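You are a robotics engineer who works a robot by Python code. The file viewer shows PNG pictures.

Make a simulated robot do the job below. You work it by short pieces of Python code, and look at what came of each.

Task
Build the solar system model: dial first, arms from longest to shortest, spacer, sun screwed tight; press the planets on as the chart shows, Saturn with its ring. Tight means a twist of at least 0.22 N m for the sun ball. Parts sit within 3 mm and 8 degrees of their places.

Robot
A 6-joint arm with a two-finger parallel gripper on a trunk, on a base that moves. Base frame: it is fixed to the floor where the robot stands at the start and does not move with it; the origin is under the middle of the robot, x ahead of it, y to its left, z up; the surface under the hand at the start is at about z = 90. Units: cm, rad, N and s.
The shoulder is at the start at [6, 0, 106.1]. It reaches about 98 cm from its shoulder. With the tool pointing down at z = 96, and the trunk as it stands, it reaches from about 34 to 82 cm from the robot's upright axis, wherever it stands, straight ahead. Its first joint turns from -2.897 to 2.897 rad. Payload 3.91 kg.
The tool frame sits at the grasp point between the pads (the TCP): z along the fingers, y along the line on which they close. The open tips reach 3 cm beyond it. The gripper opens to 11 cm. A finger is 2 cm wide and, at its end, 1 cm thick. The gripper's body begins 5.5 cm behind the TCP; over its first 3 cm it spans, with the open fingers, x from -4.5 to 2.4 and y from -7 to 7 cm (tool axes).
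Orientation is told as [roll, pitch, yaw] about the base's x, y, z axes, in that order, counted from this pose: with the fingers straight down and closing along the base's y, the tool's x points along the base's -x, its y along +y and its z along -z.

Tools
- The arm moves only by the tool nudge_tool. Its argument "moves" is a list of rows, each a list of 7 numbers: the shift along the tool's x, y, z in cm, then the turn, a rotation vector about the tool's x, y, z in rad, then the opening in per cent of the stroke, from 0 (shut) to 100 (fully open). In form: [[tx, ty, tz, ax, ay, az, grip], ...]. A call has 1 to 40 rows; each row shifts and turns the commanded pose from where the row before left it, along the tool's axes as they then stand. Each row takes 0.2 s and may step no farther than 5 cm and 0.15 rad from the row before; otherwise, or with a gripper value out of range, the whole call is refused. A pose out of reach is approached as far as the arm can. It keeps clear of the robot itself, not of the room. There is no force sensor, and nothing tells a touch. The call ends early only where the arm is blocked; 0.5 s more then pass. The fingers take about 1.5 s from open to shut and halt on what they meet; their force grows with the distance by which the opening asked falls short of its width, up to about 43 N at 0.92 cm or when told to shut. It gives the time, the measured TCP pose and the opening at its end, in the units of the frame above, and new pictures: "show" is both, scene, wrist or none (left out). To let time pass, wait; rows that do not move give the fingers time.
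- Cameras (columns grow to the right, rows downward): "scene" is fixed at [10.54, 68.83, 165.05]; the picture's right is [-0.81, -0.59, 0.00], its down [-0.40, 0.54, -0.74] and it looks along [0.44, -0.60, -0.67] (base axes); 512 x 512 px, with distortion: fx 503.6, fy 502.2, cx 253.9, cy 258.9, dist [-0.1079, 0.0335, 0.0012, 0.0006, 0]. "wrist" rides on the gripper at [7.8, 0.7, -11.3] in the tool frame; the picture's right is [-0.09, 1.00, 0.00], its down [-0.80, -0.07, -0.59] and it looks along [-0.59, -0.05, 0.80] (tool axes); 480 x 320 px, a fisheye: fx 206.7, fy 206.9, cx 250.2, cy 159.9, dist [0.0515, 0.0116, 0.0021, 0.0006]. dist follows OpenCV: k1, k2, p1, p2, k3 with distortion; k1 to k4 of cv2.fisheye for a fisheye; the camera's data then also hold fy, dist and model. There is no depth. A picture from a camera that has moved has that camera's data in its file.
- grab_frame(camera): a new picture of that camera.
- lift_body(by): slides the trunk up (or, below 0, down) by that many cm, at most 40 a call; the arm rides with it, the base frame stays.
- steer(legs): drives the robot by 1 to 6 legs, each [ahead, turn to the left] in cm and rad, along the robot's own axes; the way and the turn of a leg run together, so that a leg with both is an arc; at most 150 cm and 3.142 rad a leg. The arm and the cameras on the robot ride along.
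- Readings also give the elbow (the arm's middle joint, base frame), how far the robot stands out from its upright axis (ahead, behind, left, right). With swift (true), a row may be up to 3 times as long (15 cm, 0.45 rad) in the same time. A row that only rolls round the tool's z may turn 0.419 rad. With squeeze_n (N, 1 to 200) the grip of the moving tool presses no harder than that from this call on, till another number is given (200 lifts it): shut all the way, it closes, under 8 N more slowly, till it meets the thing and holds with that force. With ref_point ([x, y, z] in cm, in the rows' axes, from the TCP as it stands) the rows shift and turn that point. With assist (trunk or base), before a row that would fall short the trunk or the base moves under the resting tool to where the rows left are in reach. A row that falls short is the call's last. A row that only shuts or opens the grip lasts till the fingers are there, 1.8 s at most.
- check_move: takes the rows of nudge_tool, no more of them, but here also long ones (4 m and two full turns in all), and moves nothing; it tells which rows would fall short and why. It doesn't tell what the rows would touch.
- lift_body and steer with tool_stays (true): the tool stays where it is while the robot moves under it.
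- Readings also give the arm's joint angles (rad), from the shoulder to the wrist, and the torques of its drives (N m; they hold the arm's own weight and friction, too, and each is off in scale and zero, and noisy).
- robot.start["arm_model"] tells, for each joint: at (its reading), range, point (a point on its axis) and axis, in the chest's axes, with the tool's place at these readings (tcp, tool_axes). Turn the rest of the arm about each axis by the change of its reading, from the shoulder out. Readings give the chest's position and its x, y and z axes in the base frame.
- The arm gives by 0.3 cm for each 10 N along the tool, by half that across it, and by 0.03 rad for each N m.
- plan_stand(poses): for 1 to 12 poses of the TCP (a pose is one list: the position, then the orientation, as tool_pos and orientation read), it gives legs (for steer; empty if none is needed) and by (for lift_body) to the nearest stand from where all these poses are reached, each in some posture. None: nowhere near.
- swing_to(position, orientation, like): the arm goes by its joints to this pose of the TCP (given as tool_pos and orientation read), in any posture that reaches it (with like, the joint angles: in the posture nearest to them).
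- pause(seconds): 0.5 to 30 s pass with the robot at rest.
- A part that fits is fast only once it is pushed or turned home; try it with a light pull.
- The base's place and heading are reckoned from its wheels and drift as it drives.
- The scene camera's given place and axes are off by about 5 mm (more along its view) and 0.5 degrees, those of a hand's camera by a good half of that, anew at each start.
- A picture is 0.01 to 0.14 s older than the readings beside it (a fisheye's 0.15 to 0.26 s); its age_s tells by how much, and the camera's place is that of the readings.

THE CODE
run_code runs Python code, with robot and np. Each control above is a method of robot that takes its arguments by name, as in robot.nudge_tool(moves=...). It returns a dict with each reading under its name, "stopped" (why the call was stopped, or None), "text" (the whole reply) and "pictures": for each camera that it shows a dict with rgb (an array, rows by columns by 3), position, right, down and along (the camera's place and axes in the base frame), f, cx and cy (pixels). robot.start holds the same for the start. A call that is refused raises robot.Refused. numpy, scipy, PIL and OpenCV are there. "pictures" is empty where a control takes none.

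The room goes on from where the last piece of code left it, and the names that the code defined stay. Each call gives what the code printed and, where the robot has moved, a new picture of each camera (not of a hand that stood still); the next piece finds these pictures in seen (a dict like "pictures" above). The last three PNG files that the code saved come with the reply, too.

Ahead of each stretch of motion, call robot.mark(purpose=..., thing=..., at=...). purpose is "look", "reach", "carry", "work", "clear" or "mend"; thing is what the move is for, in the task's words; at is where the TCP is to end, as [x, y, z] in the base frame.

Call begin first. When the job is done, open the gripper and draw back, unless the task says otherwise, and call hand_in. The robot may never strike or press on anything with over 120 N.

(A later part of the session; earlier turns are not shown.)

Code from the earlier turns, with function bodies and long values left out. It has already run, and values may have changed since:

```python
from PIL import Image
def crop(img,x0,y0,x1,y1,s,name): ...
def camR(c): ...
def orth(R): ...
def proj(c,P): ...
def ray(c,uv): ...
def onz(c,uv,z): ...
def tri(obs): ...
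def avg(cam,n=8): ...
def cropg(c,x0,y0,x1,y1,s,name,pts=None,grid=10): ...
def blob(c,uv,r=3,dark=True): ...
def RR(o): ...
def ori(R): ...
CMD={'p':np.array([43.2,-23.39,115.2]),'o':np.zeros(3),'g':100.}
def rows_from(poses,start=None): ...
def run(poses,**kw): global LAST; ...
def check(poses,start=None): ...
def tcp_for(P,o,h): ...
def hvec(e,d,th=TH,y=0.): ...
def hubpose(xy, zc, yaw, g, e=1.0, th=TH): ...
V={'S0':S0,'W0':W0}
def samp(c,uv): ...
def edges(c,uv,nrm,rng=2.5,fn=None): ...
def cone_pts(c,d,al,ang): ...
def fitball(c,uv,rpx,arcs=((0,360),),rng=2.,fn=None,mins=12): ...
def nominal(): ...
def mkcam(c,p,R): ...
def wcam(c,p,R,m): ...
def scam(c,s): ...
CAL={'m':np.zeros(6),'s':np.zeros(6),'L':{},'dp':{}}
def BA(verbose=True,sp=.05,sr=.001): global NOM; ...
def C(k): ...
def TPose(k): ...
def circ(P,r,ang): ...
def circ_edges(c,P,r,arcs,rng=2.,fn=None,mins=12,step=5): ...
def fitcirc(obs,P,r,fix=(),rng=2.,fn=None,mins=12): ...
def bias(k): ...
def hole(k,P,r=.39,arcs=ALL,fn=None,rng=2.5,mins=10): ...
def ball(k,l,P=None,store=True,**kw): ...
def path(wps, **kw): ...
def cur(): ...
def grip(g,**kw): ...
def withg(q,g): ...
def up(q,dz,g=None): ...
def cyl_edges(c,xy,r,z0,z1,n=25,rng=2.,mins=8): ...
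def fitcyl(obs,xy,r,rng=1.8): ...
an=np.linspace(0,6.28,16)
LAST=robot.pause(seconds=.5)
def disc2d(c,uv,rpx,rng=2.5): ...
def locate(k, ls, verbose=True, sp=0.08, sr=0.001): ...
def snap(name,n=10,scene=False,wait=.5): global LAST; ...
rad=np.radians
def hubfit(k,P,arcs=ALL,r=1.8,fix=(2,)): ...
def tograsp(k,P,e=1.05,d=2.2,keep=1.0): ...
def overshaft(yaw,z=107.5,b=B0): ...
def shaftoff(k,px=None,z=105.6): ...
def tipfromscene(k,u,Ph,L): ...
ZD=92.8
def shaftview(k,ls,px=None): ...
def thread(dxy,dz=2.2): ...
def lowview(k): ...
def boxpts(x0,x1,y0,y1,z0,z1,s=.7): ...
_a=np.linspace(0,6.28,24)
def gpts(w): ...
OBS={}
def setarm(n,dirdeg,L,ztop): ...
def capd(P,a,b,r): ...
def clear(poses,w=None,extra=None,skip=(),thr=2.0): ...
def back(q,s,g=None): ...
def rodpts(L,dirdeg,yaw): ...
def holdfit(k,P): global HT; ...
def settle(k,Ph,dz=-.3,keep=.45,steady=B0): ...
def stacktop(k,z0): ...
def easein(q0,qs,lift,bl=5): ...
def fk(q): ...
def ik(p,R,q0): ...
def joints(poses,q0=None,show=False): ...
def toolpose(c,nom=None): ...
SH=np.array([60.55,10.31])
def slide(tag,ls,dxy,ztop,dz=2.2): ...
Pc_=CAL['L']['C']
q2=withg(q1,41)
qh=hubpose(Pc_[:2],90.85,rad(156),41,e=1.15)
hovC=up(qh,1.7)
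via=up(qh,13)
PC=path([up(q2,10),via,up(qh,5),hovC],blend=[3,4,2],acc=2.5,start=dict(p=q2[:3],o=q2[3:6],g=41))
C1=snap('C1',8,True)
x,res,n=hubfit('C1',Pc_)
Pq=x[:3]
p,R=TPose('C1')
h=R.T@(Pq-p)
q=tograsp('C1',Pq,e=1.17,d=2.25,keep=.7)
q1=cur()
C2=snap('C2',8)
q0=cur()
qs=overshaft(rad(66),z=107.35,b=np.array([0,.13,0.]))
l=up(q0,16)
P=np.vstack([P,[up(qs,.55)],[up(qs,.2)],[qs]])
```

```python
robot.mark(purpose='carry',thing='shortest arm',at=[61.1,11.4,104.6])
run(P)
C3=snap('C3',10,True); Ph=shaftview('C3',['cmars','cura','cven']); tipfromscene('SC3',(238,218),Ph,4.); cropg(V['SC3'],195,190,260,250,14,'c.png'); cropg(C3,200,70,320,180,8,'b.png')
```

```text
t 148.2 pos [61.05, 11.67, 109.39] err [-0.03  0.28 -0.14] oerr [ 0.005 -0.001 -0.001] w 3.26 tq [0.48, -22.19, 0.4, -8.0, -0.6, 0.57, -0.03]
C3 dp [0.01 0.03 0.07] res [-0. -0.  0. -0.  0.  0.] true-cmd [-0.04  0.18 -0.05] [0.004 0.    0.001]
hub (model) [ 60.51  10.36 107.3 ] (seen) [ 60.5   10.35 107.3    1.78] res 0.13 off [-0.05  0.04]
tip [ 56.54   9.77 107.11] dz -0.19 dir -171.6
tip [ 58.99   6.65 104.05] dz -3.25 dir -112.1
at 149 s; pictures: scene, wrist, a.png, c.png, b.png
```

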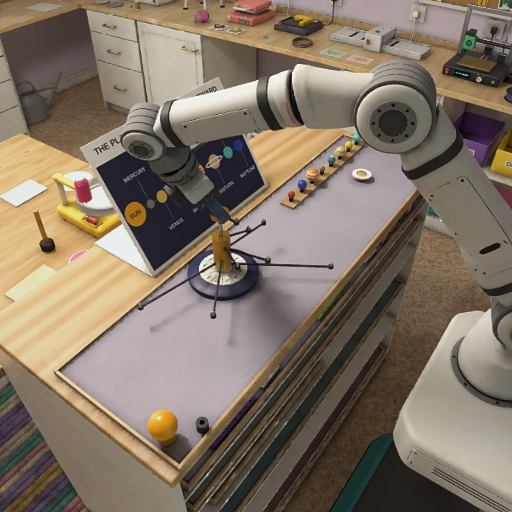

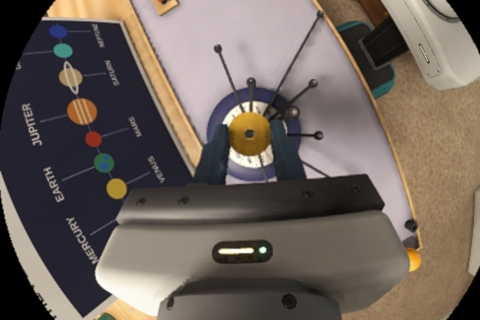

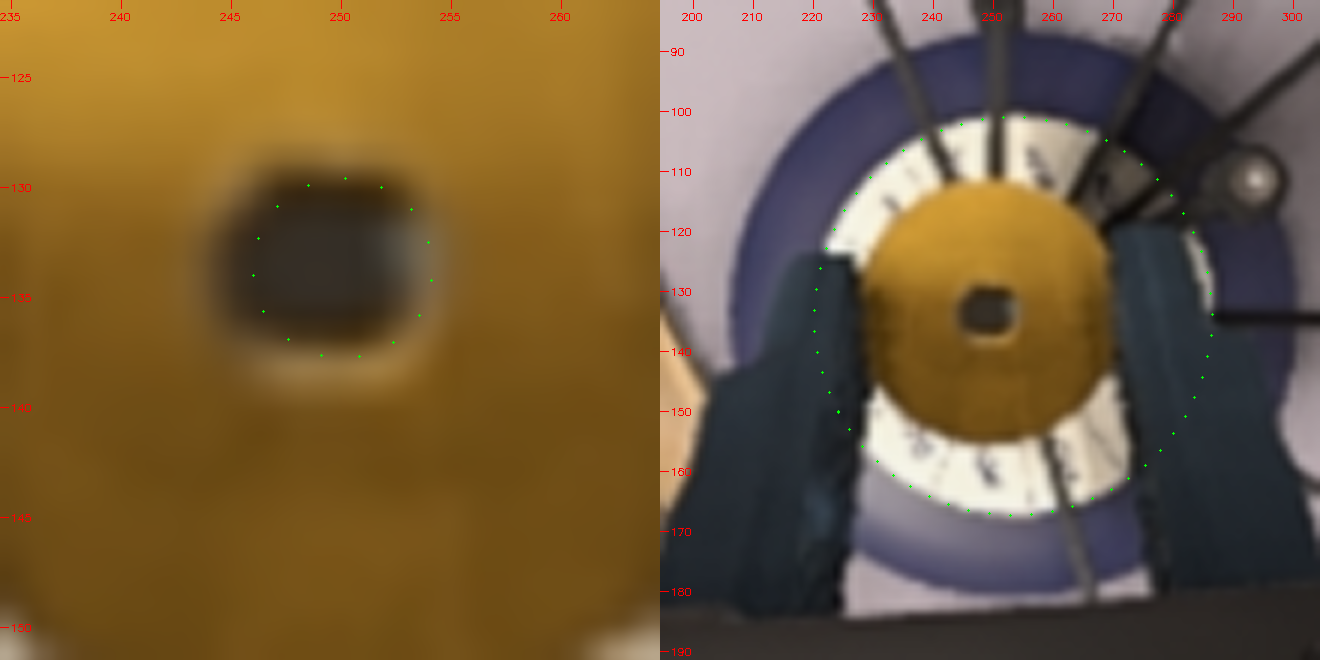

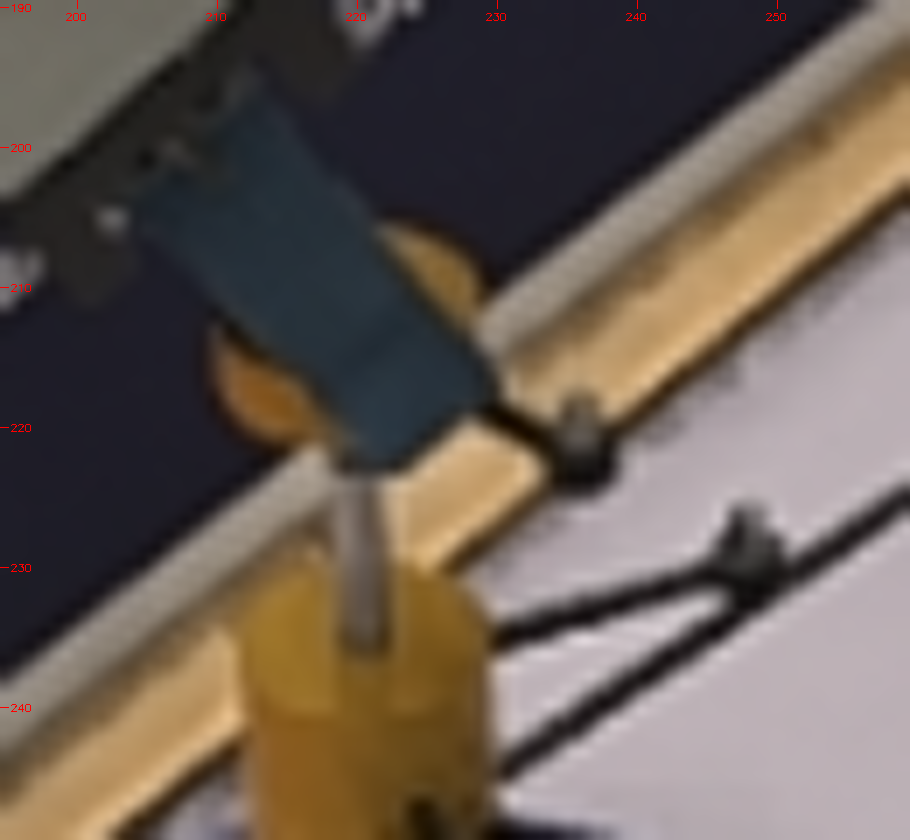

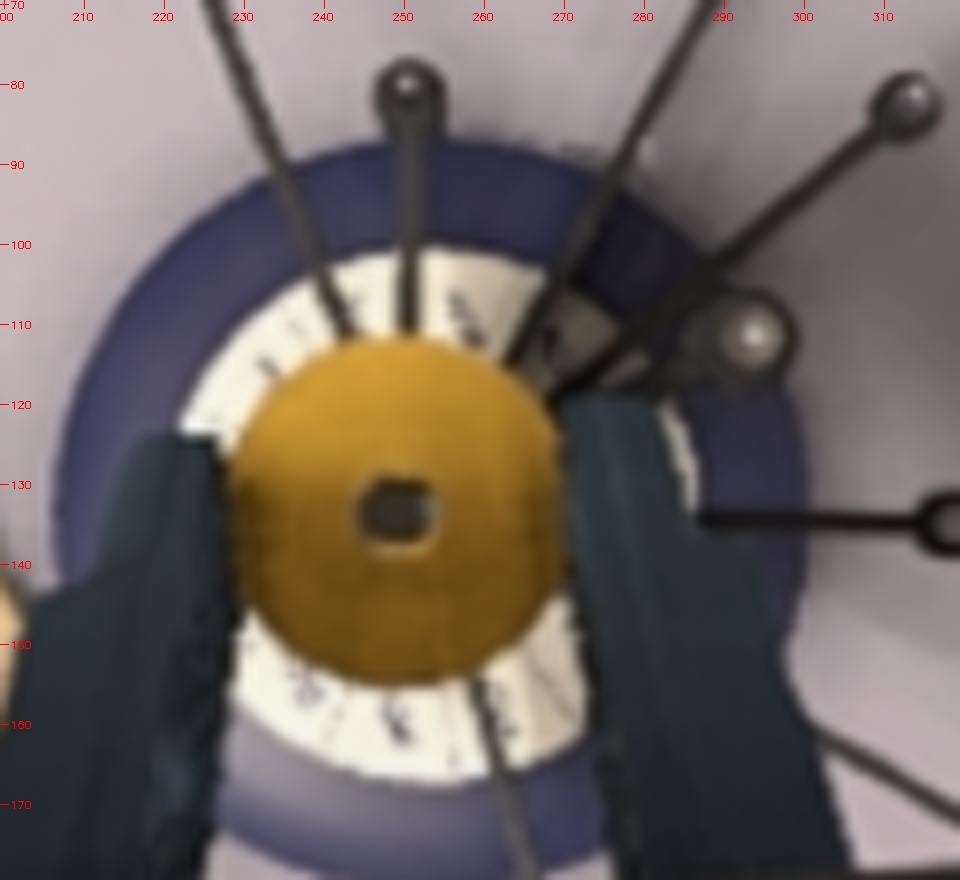

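```python
Ph=slide('C4',['cmars','cura','cven'],[.05,.0],102.42)
setarm('C',-176,3.97,102.45); OBS['stack']=(np.r_[SH,92],np.r_[SH,100.9],1.8)
Ps=CAL['L']['spacer']; print(Ps, fitcirc([(C('S0'),((-140,40),)),(C('F1'),((60,260),)),(C('F2'),((60,260),))],Ps,1.,fix=(2,),rng=2,mins=6)[::2])
sp_=OBS.pop('spacer')
q2=withg(cur(),41); qh=hubpose(Ps[:2],91.5,rad(168),30,e=1.1); hovS=up(qh,2.2)
PS=path([withg(back(q2,8),41),up(qh,11),hovS],blend=[3,4],acc=2.5,start=dict(p=q2[:3],o=q2[3:6],g=41)); clear(np.vstack([PS,qh]),thr=3); Q=joints(PS)
```

```text
t 150.2 pos [60.97, 11.53, 107.49] err [-0.16  0.14  0.16] oerr [ 0.005 -0.001  0.001] w 3.26 tq [0.33, -21.9, 0.26, -8.14, -0.41, 0.55, 0.01]
C4a dp [ 0.05  0.01 -0.03] res [-0.  0.  0.  0.  0. -0.] true-cmd [-0.03  0.18  0.06] [ 0.004 -0.001  0.002]
hub (model) [ 60.57  10.36 105.21] (seen) [ 60.55  10.37 105.21   1.78] res 0.10 off [0.   0.06]
t 151.8 pos [60.99, 11.55, 104.64] err [-0.14  0.2   0.07] oerr [ 0.003 -0.001 -0.001] w 3.26 tq [0.51, -21.43, 0.35, -7.48, -0.48, 0.5, 0.02]
[0.01, -21.6, 0.39, -7.23, -0.4, 0.48, -0.02]
hub [ 60.54  10.38 102.45] dial disc [60.51 10.34 92.83  5.  ] 0.13 base [60.52 10.28 91.5   7.48] 0.09 hub above disc 9.62 off [0.03 0.04]
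[41.23805659 39.99248282 92.600637  ] (array([41.22060651, 39.9952285 , 92.600637  ,  0.994796  ]), 0.1)
rows 20 {('finger', 'shaft'): (0.06, 0), ('finger', 'sun'): (0.72, 18), ('finger', 'stack'): (-0.72, 0), ('finger', 'rodD'): (1.95, 0), ('finger', 'rodB'): (1.95, 0), ('finger', 'rodC'): (0.51, 0), ('finger', 'pinC'): (0.76, 0), ('finger', 'table'): (1.05, 19)}
end [-1.05  0.47  0.    1.95 -0.81  0.72 -1.26] max step [0.06 0.05 0.   0.1  0.06 0.09 0.07] min [-1.05  0.35  0.    1.16 -0.81  0.72 -1.4 ] max [-0.34  0.69  0.    1.95 -0.37  1.67 -0.72] err 0.0
at 152 s; pictures: scene, wrist, a.png, c.png
```

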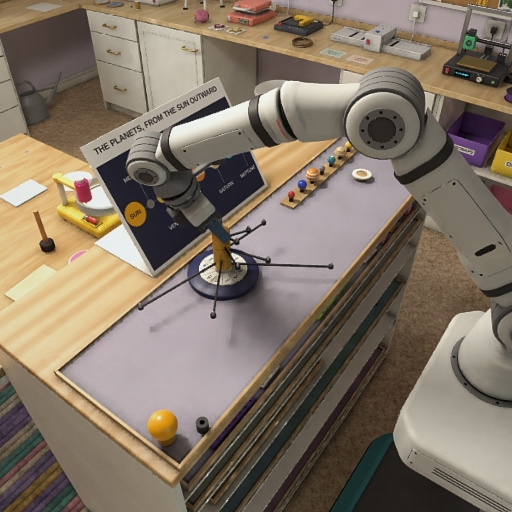

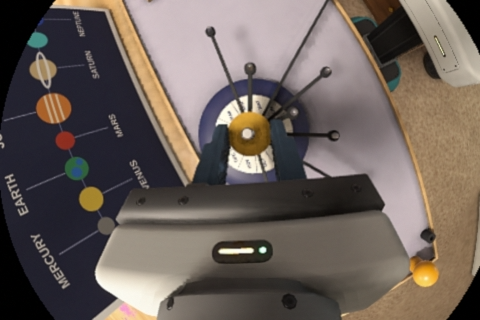

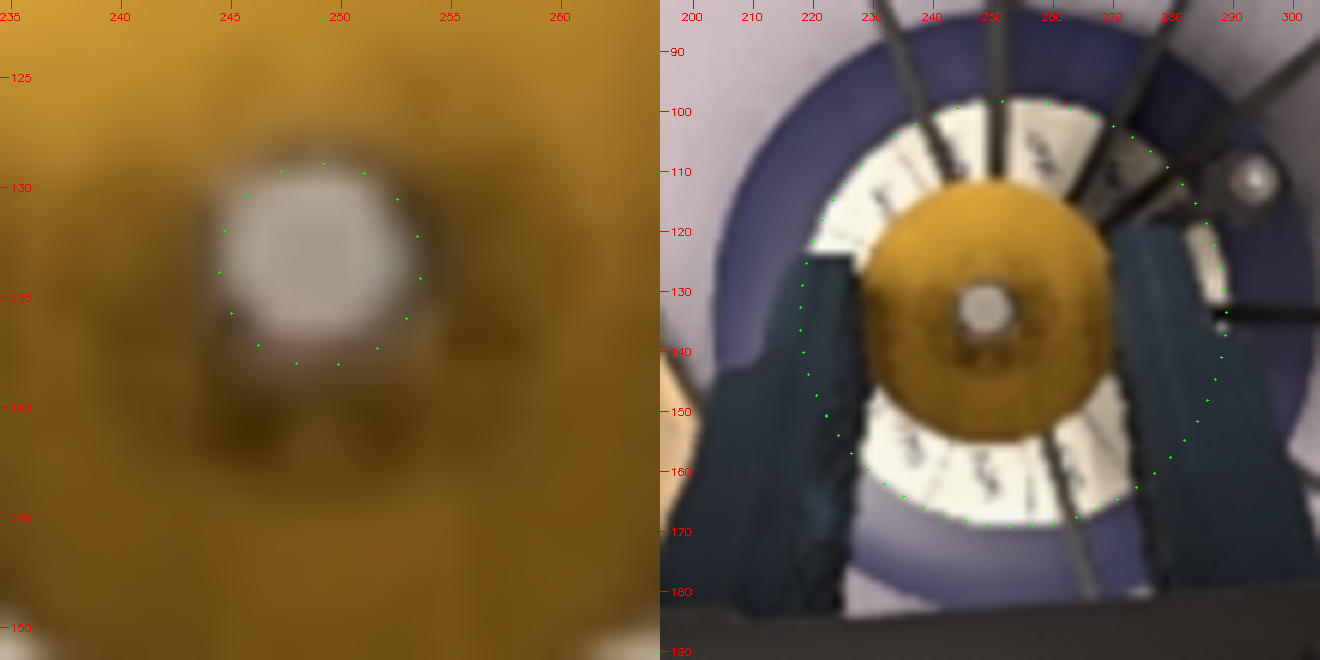

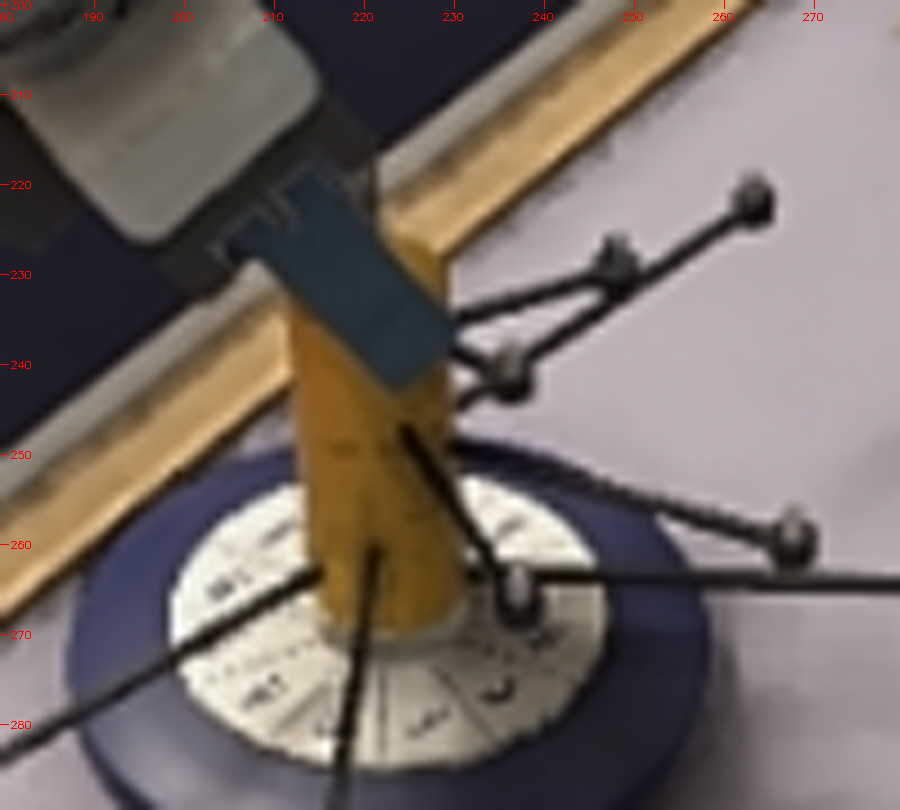

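```python
qh=hubpose(Ps[:2],91.55,rad(168),30,e=1.1); hovS=back(qh,2.4)
PS=path([withg(back(q2,8),41),back(qh,11),hovS],blend=[3,4],acc=2.5,start=dict(p=q2[:3],o=q2[3:6],g=41))
g_=CMD['g']; CMD['g']=41; clear(np.vstack([PS,qh]),thr=3); CMD['g']=g_; Q=joints(PS); check(PS)
robot.mark(purpose='reach',thing='spacer',at=[round(float(x),1) for x in qh[:3]])
run(np.vstack([[q2],PS]))
P1=snap('P1',8,True); locate('P1',['sun','spacer']); x,res,n=hubfit('P1',Ps,r=.4); Pq=x[:3]; print(x.round(2),res,hubfit('P1',Ps,r=1.))
cropg(P1,130,30,350,200,5,'a.png',grid=10)
```

```text
rows 20 {('finger', 'shaft'): (1.75, 1), ('finger', 'sun'): (0.99, 19), ('finger', 'stack'): (0.56, 0), ('finger', 'rodD'): (1.87, 0), ('finger', 'rodB'): (2.68, 0), ('finger', 'rodC'): (0.53, 0), ('finger', 'pinC'): (0.32, 0), ('finger', 'table'): (1.1, 19)}
end [-1.08  0.47  0.    1.96 -0.81  0.72 -1.23] max step [0.06 0.06 0.   0.11 0.06 0.09 0.05] min [-1.14  0.33  0.    1.16 -0.81  0.72 -1.3 ] max [-0.34  0.69  0.    1.96 -0.36  1.67 -0.72] err 0.0
every row is in reach
t 157.1 pos [38.92, 40.4, 96.61] err [-0.07 -0.07 -0.12] oerr [ 0.001  0.004 -0.001] w 3.26 tq [-0.16, -18.02, 0.32, -6.32, -0.38, 0.33, 0.02]
P1 sun [180.36  96.47] d [-1.07  0.21] r 2.293 56 0.24
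P1 dp [-0.01 -0.07 -0.05] res [ 0.1 -0.1 -0.1  0.2] true-cmd [-0.09 -0.15 -0.08] [ 0.001  0.004 -0.002]
[41.26 39.99 92.6   0.4 ] 0.07 (array([41.23878551, 39.98186239, 92.600637  ,  0.99034074]), 0.13, 70)
at 158 s; pictures: scene, wrist, a.png
```

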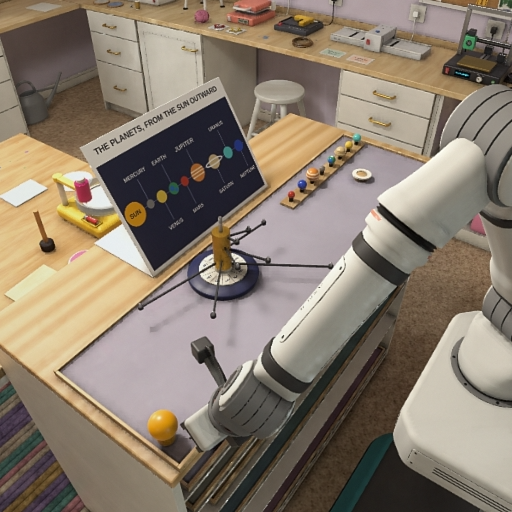

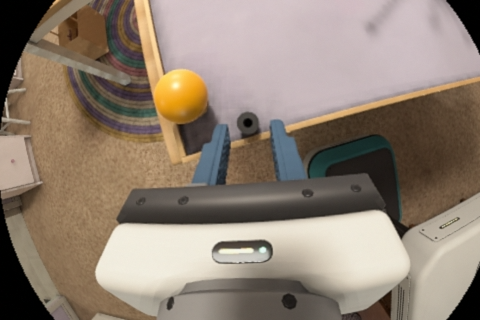

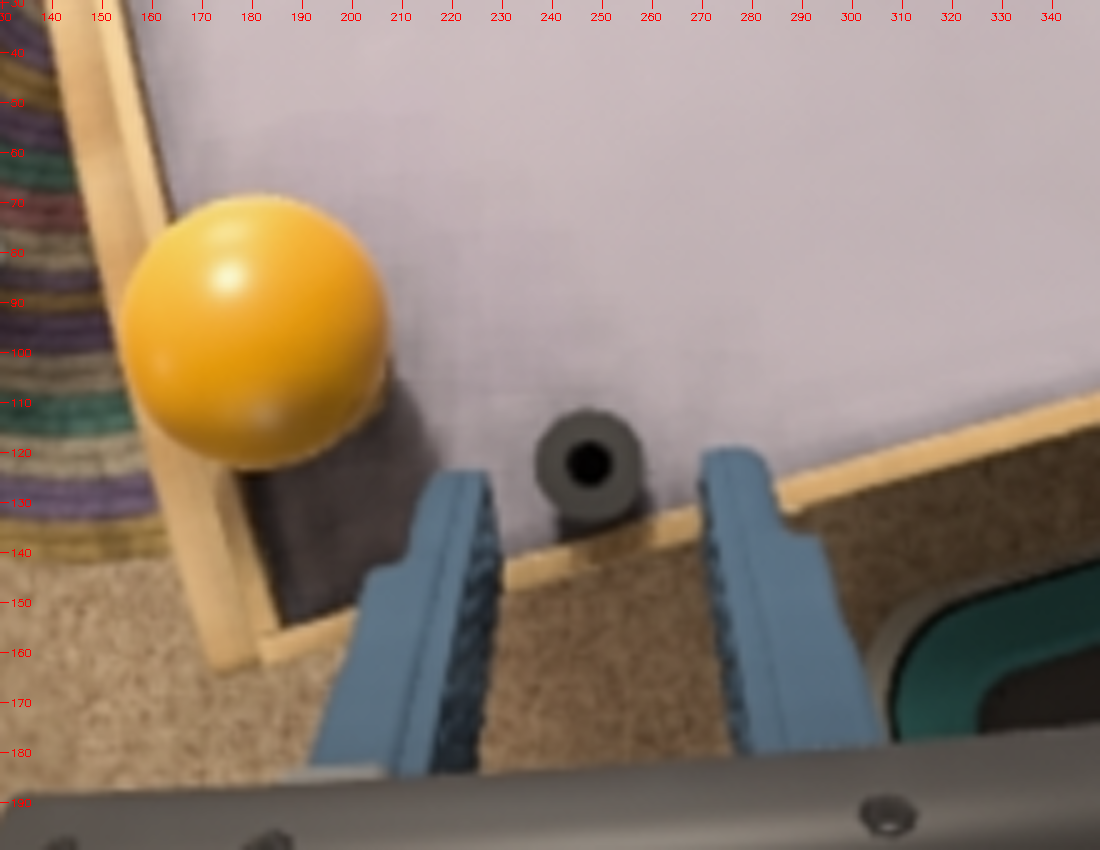

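```python
Pq=np.array([41.25,39.99,92.6]); q=tograsp('P1',Pq,e=1.1,d=2.0,keep=.8)
run(np.vstack([path([q],v=1.2),[q],[withg(q,0)]]),squeeze_n=30)
P2=snap('P2',8); locate('P2',['sun'])
x,res,n=hubfit('P2',Pq,r=.4); p,R=TPose('P2'); HT=R.T@(x[:3]-p); print(x.round(2),res,HT.round(2))
q0=cur(); qs=overshaft(rad(100),z=108.25,b=np.array([0,.12,0.]))
l=up(back(q0,3),13); P=path([back(q0,3),l,up(qs,2.6),up(qs,1.)],blend=[1.5,6,2.5],acc=1.8); P=np.vstack([P,[up(qs,.55)],[up(qs,.2)],[qs]])
held=HT+np.array([[np.cos(a),np.sin(a),-2.] for a in _a])@RR(q0[3:6]); clear(P,w=2,extra=held); Q=joints(P)
```

```text
shift [ 1.26 -0.13 -2.06]
t 160.3 pos [40.09, 40.44, 94.77] err [-0.15  0.1   0.11] oerr [ 0.001  0.004 -0.003] w 1.82 tq [0.08, -17.94, 0.21, -6.1, -0.36, 0.26, 0.01]
P2 sun [176.66 107.79] d [-0.42  0.13] r 2.297 58 0.28
P2 dp [ 0.   -0.03 -0.01] res [ 0. -0.] true-cmd [-0.01  0.08  0.05] [ 0.001  0.004 -0.002]
[41.29 40.19 92.6   0.39] 0.08 [-0.13  0.    2.37]
rows 18 {('finger', 'shaft'): (1.65, 17), ('finger', 'sun'): (1.38, 0), ('finger', 'table'): (1.34, 0), ('held', 'shaft'): (0.76, 17), ('held', 'table'): (0.32, 0)}
end [-0.39  0.47  0.    1.53 -0.53  1.3  -1.17] max step [0.08 0.06 0.   0.07 0.06 0.08 0.09] min [-1.08  0.27  0.    1.5  -0.86  0.69 -1.47] max [-0.39  0.52  0.    1.96 -0.53  1.34 -1.17] err 0.0
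at 161 s; pictures: scene, wrist
```

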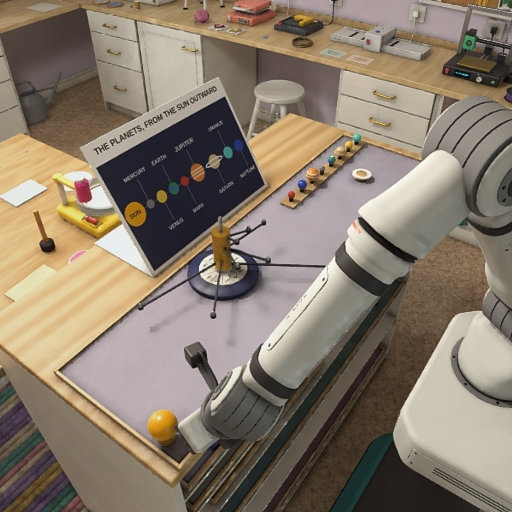

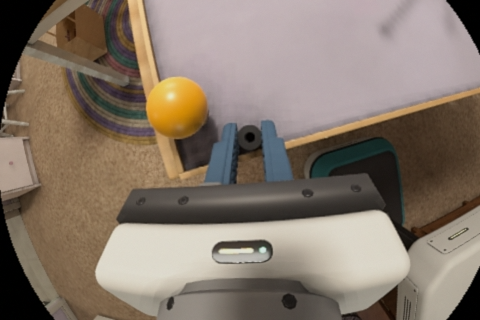

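```python
P=easein(q0,qs,17,7); clear(P,w=2,extra=held)
robot.mark(purpose='carry',thing='spacer',at=[60.4,11.4,106.5])
run(P)
P3=snap('P3',10,True); locate('P3',['cmars','cven','cmer']); c=C('P3'); p,R=TPose('P3'); Ph=p+R@HT; x,res,n=hubfit('P3',Ph,r=1.,arcs=((50,150),(230,330))); print(Ph.round(2),x.round(2),res,'off',(Ph[:2]-SH).round(2))
a=cropg(P3,235,122,265,152,22,None,proj(c,circ([*Ph[:2],105.6],.36,an)),5); b=cropg(P3,195,82,305,192,6,None,proj(c,circ([*SH,ZD],5,np.linspace(0,6.28,60))),10); Image.fromarray(np.hstack([a,b])).save('a.png')
cropg(V['SP3'],195,190,260,250,14,'c.png')
```

```text
rows 17 {('finger', 'shaft'): (1.65, 16), ('finger', 'sun'): (1.16, 1), ('finger', 'table'): (1.43, 0), ('held', 'shaft'): (0.76, 16), ('held', 'table'): (0.41, 0)}
t 164.5 pos [60.35, 11.32, 110.3] err [-0.02  0.07 -0.07] oerr [ 0.    -0.002 -0.002] w 1.82 tq [-0.43, -19.35, 0.34, -7.74, -0.65, 0.25, 0.04]
P3 dp [ 0.02  0.07 -0.  ] res [ 0.1  0.   0.   0.  -0.1 -0. ] true-cmd [-0.06  0.15 -0.03] [-0.001 -0.002 -0.001]
[ 60.49  10.34 108.21] [ 60.49  10.33 108.21   0.97] 0.08 off [-0.06  0.03]
at 165 s; pictures: scene, wrist, a.png, c.png
```

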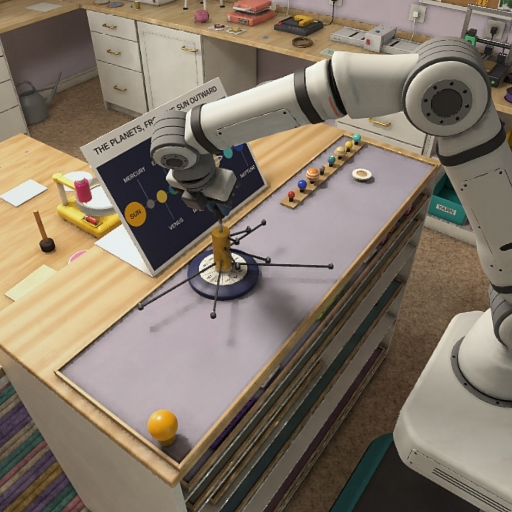

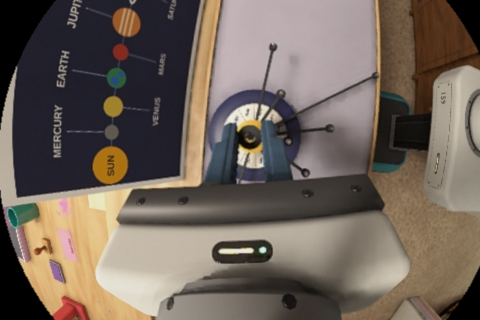

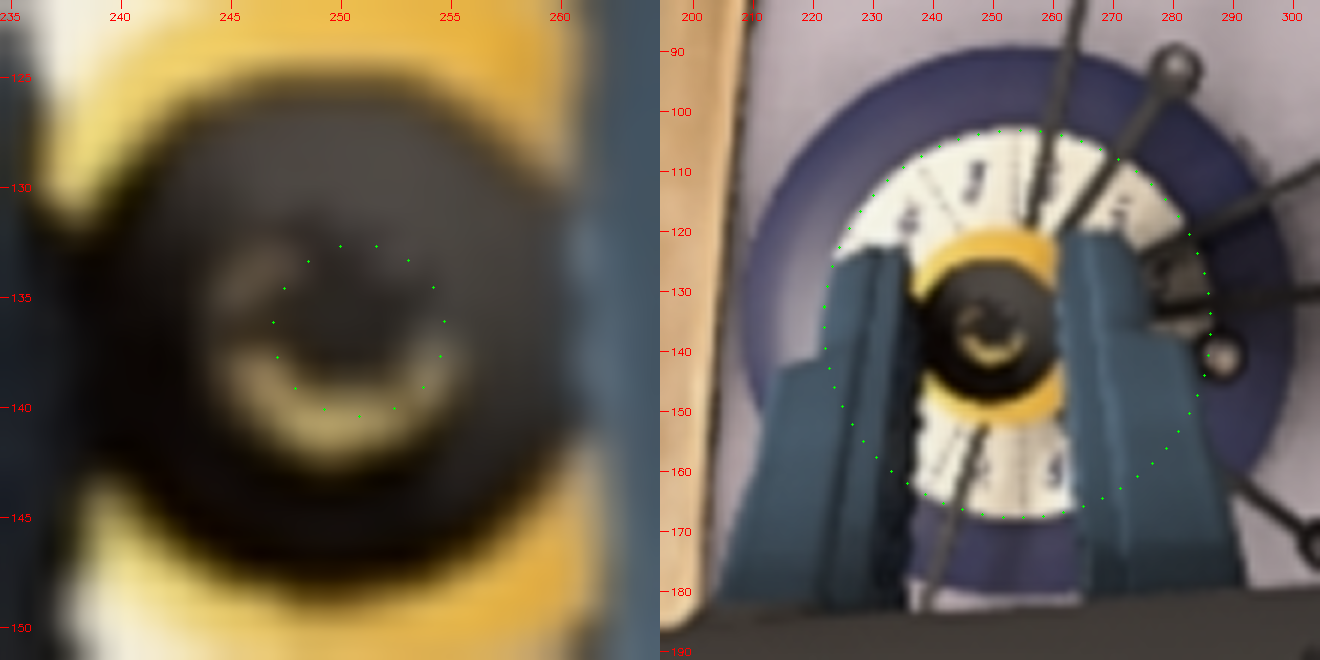

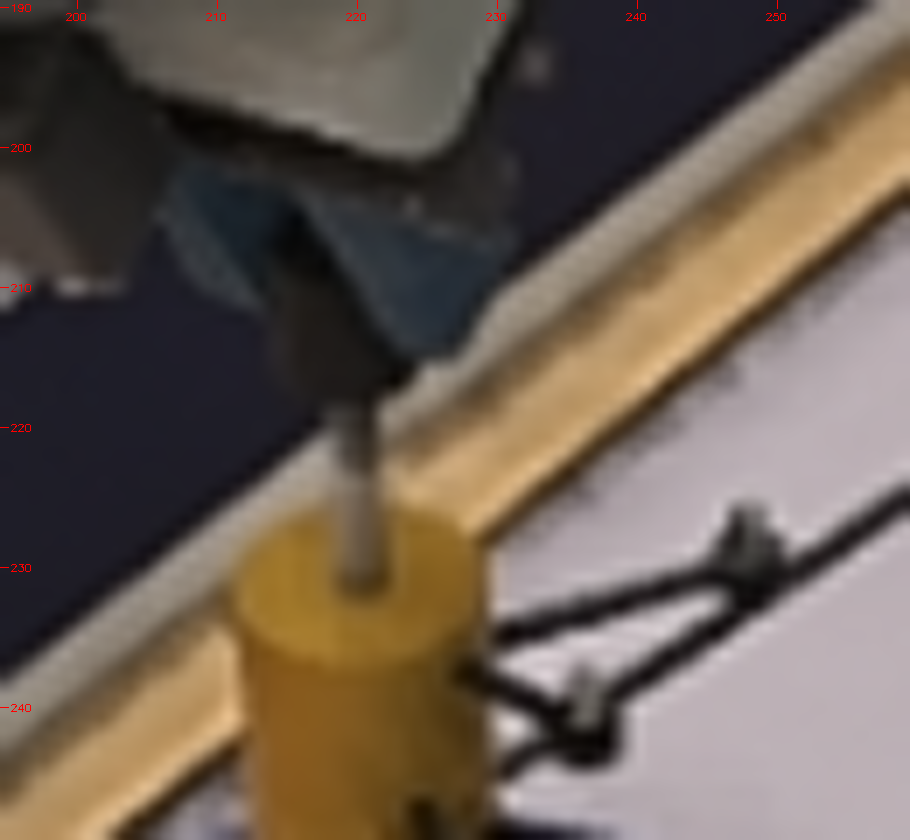

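```python
r=thread([.05,-.03],2.0); z_=fk(r['joint angles'])[0][2]-CMD['p'][2]; print(z_)
if z_<.15 and not r['stopped']:
    run(path([up(cur(),-1.8)],v=.7,acc=1.5))
P4=snap('P4',8,True); locate('P4',['cmars','cven','cmer']); p,R=TPose('P4'); Ph=p+R@HT; print(Ph.round(2),LAST['joint torques'])
cropg(P4,195,82,305,192,8,'a.png'); cropg(V['SP4'],195,190,260,260,14,'c.png')
```

```text
t 166.7 pos [60.45, 11.49, 108.4] err [0.03 0.27 0.03] oerr [ 0.    -0.002 -0.002] w 1.82 tq [-0.14, -19.47, 0.27, -7.73, -0.49, 0.26, 0.03]
0.0038030891069098516
t 167.9 pos [60.4, 11.35, 106.6] err [-0.02  0.13  0.03] oerr [ 0.    -0.002 -0.002] w 1.82 tq [-0.02, -20.07, 0.41, -7.99, -0.56, 0.03, 0.0]
P4 dp [ 0.01 -0.   -0.  ] res [-0. -0.  0.  0.  0. -0.] true-cmd [0.   0.17 0.11] [-0.001 -0.002 -0.002]
[ 60.6   10.34 104.56] [0.0, -20.0, 0.28, -8.03, -0.66, 0.24, -0.01]
at 168 s; pictures: scene, wrist, a.png, c.png
```

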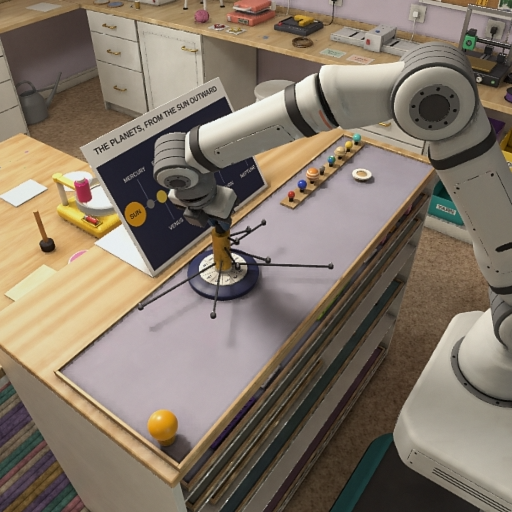

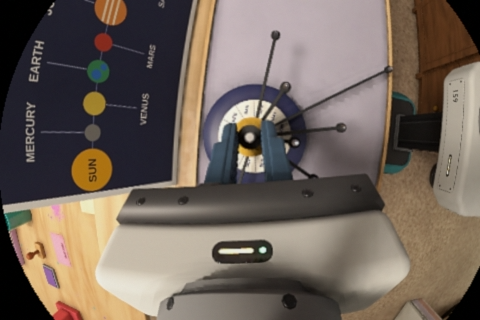

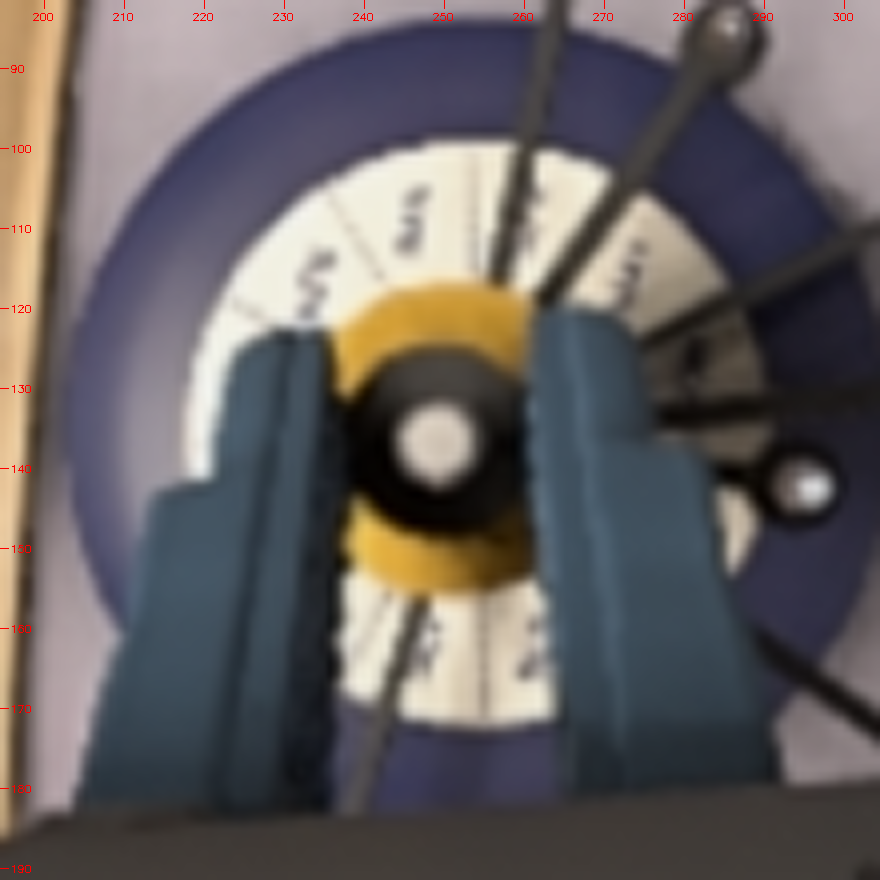

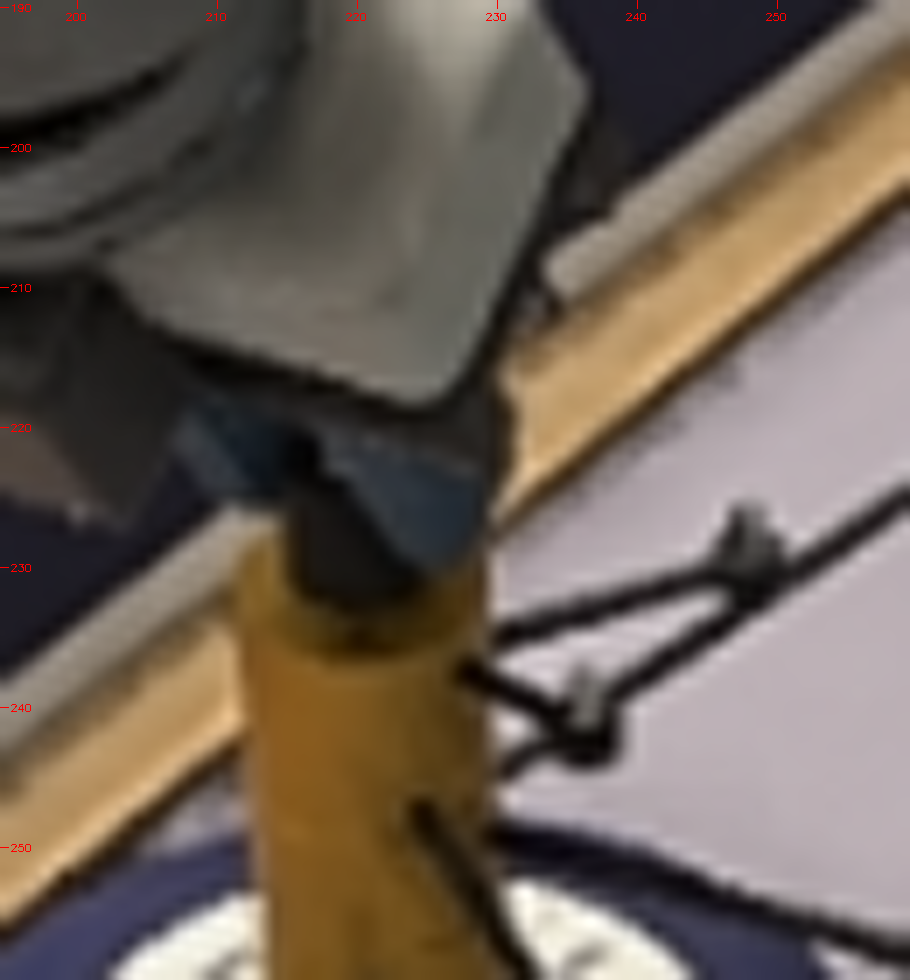

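```python
cS=C('SP4'); d=cS['position'][:2]-SH; d/=np.linalg.norm(d); print('spacer foot row if seated',proj(cS,np.r_[SH+d,102.45]).round(1),'now',proj(cS,np.r_[Ph[:2]+d,Ph[2]-2]).round(1))
q1=up(cur(),-.16); q1[0]-=.03; q2=withg(q1,58)
SUN=CAL['L']['sun'].copy(); HS=np.array([0,0,1.2]); oS=np.array([0,0,rad(175)])
qh=np.r_[tcp_for(SUN,oS,HS),oS,58]; hovU=up(qh,4.3)
OBS['stack']=(np.r_[SH,92],np.r_[SH,100.9],1.8); OBS['spc']=(np.r_[SH,102],np.r_[SH,103.6],1.05)
PU=path([back(q2,7),up(qh,12),hovU],blend=[3,4],acc=2.5,start=dict(p=q2[:3],o=q2[3:6],g=58))
g_=CMD['g']; CMD['g']=58; clear(np.vstack([PU,qh]),thr=3); CMD['g']=g_; Q=joints(PU)
```

```text
spacer foot row if seated [[220.6 234.3]] now [[220.3 233.8]]
rows 17 {('finger', 'shaft'): (2.77, 0), ('finger', 'sun'): (0.89, 16), ('finger', 'stack'): (2.38, 0), ('finger', 'rodC'): (1.6, 0), ('finger', 'pinC'): (0.55, 0), ('finger', 'spc'): (2.13, 0), ('finger', 'table'): (2.23, 16)}
end [-0.85  0.6   0.    1.52  0.    1.01 -2.2 ] max step [0.05 0.05 0.   0.05 0.06 0.07 0.11] min [-0.85  0.39  0.    1.46 -0.54  1.01 -2.2 ] max [-0.39  0.6   0.    1.61  0.    1.35 -1.13] err 0.0
at 168 s; pictures: none, as the robot has not moved
```

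```python
q2=withg(q1,32)
PU=path([back(q2,7),up(qh,12),hovU],blend=[3,4],acc=2.5,start=dict(p=q2[:3],o=q2[3:6],g=32))
run([q1,q1,q2])
robot.mark(purpose='reach',thing='sun',at=[round(float(x),1) for x in qh[:3]])
run(PU)
U1=snap('U1',10,True); ball('U1','sun'); print(bias('U1'))
cropg(U1,130,30,350,200,5,'a.png',grid=10); cropg(V['SU1'],190,190,290,290,10,'c.png')
```

```text
t 169.4 pos [60.38, 11.49, 106.31] err [-0.01  0.27 -0.1 ] oerr [-0.002  0.    -0.002] w 3.53 tq [0.52, -19.85, 0.43, -7.69, -0.46, 0.28, -0.04]
t 172.9 pos [44.95, 44.94, 99.93] err [ 0.01  0.3  -0.05] oerr [0.004 0.002 0.002] w 6.43 tq [-0.42, -20.43, 0.36, -7.28, 0.05, 0.05, 0.04]
U1 sun [251.36 119.8 ] d [-0.18  1.38] r 2.268 56 0.25
(array([-0.00193867,  0.2239837 , -0.06124661]), array([ 0.00362954,  0.00119946, -0.00032098]))
at 173 s; pictures: scene, wrist, a.png, c.png
```

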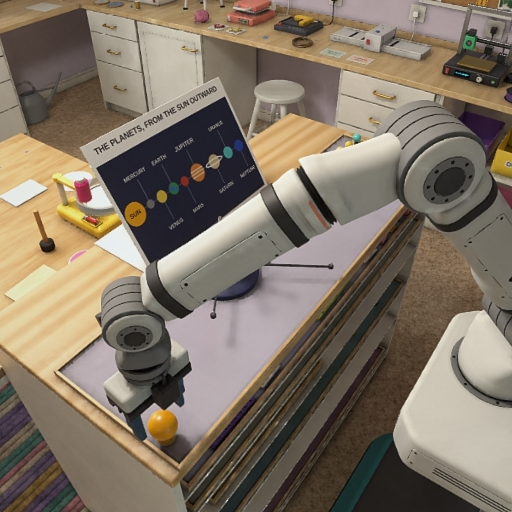

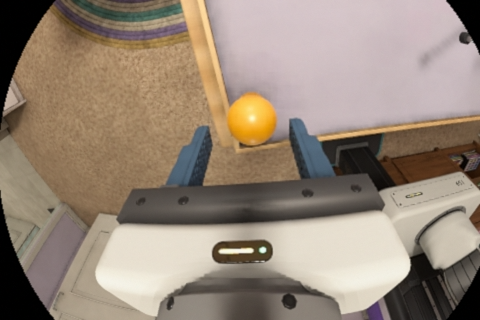

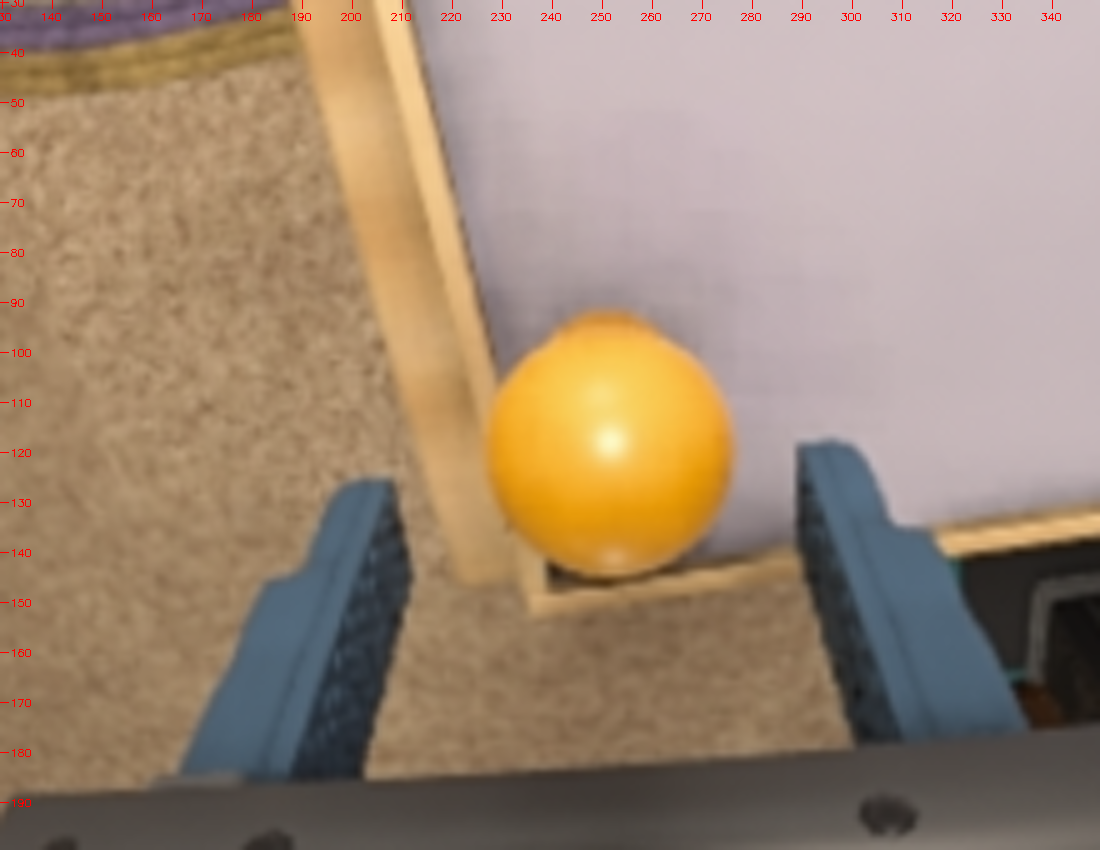

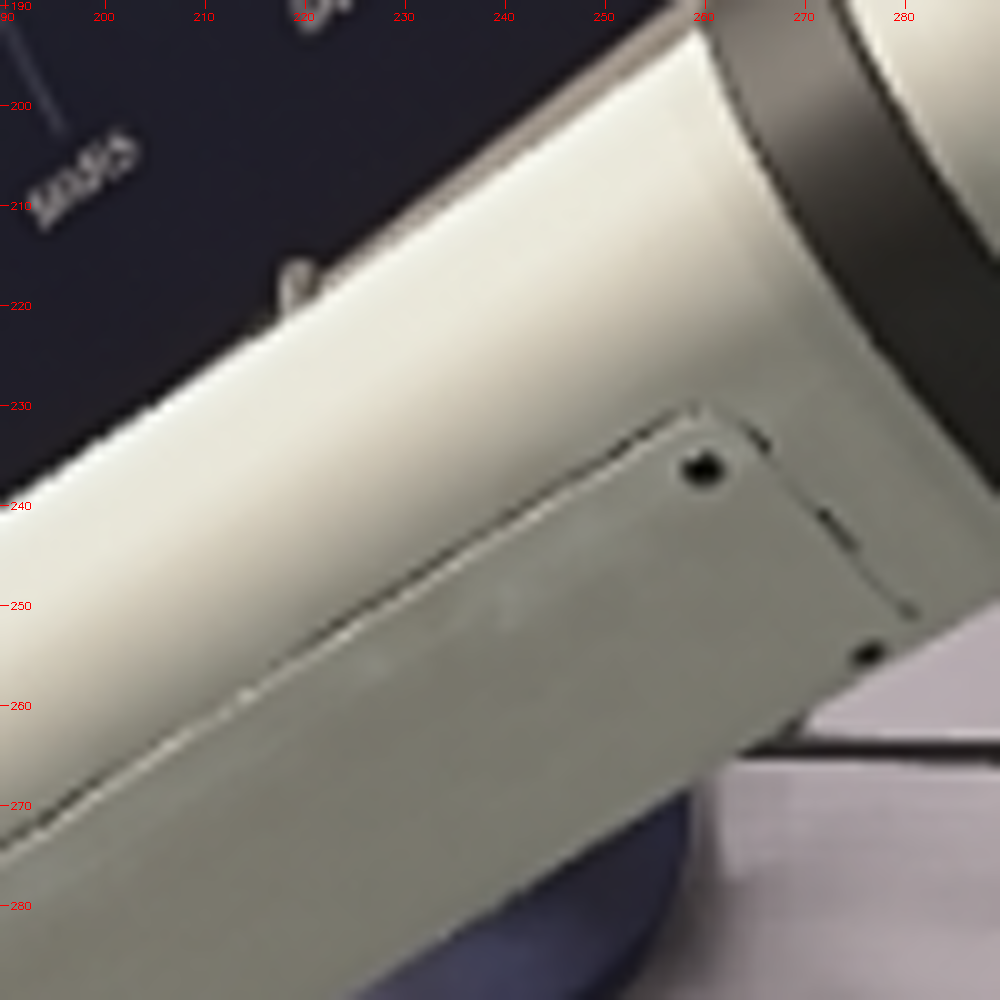

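```python
ball('U1','sun',arcs=((-50,230),)); locate('U1',[])
p,R=TPose('U1'); print(R.T@(SUN-p))
b=bias('U1')[0]; q=cur(); q[:3]=tcp_for(SUN,q[3:6],HS)-b*[.8,.75,.5]; print(q[:3]-cur()[:3])
q1=cur(); q1[:2]=q[:2]; q1[2]-=1
run(np.vstack([path([q1,q],v=1.6,blend=1),[q],[withg(q,0)]]),squeeze_n=20)
U2=snap('U2',10,True); print(bias('U2'))
uv,al=ball('U2','sun',store=False,arcs=((-125,-45),(45,135)),rng=3)
cropg(U2,180,90,320,200,8,'a.png',grid=10); cropg(V['SU2'],130,390,200,460,12,'c.png')
```

```text
U1 sun [251.42 120.13] d [-0.13  1.71] r 2.257 47 0.16
U1 dp [ 0.13 -0.04 -0.07] res [ 0. -0.] true-cmd [ 0.13  0.19 -0.13] [ 0.004  0.001 -0.   ]
[-0.12285684  0.17918333  5.37280636]
[-0.10618493 -0.14091818 -4.23613701]
t 176.2 pos [44.93, 44.78, 95.79] err [0.1  0.28 0.05] oerr [-0.001 -0.002  0.001] w 4.44 tq [0.76, -21.26, 0.36, -7.49, -0.02, 0.01, 0.02]
(array([ 0.10393106,  0.21990501, -0.01220866]), array([ 0.00060144, -0.00365469, -0.00039469]))
U2 sun [249.01 142.36] d [-1.2  -0.25] r 2.255 29 0.25
at 177 s; pictures: scene, wrist, a.png, c.png
```

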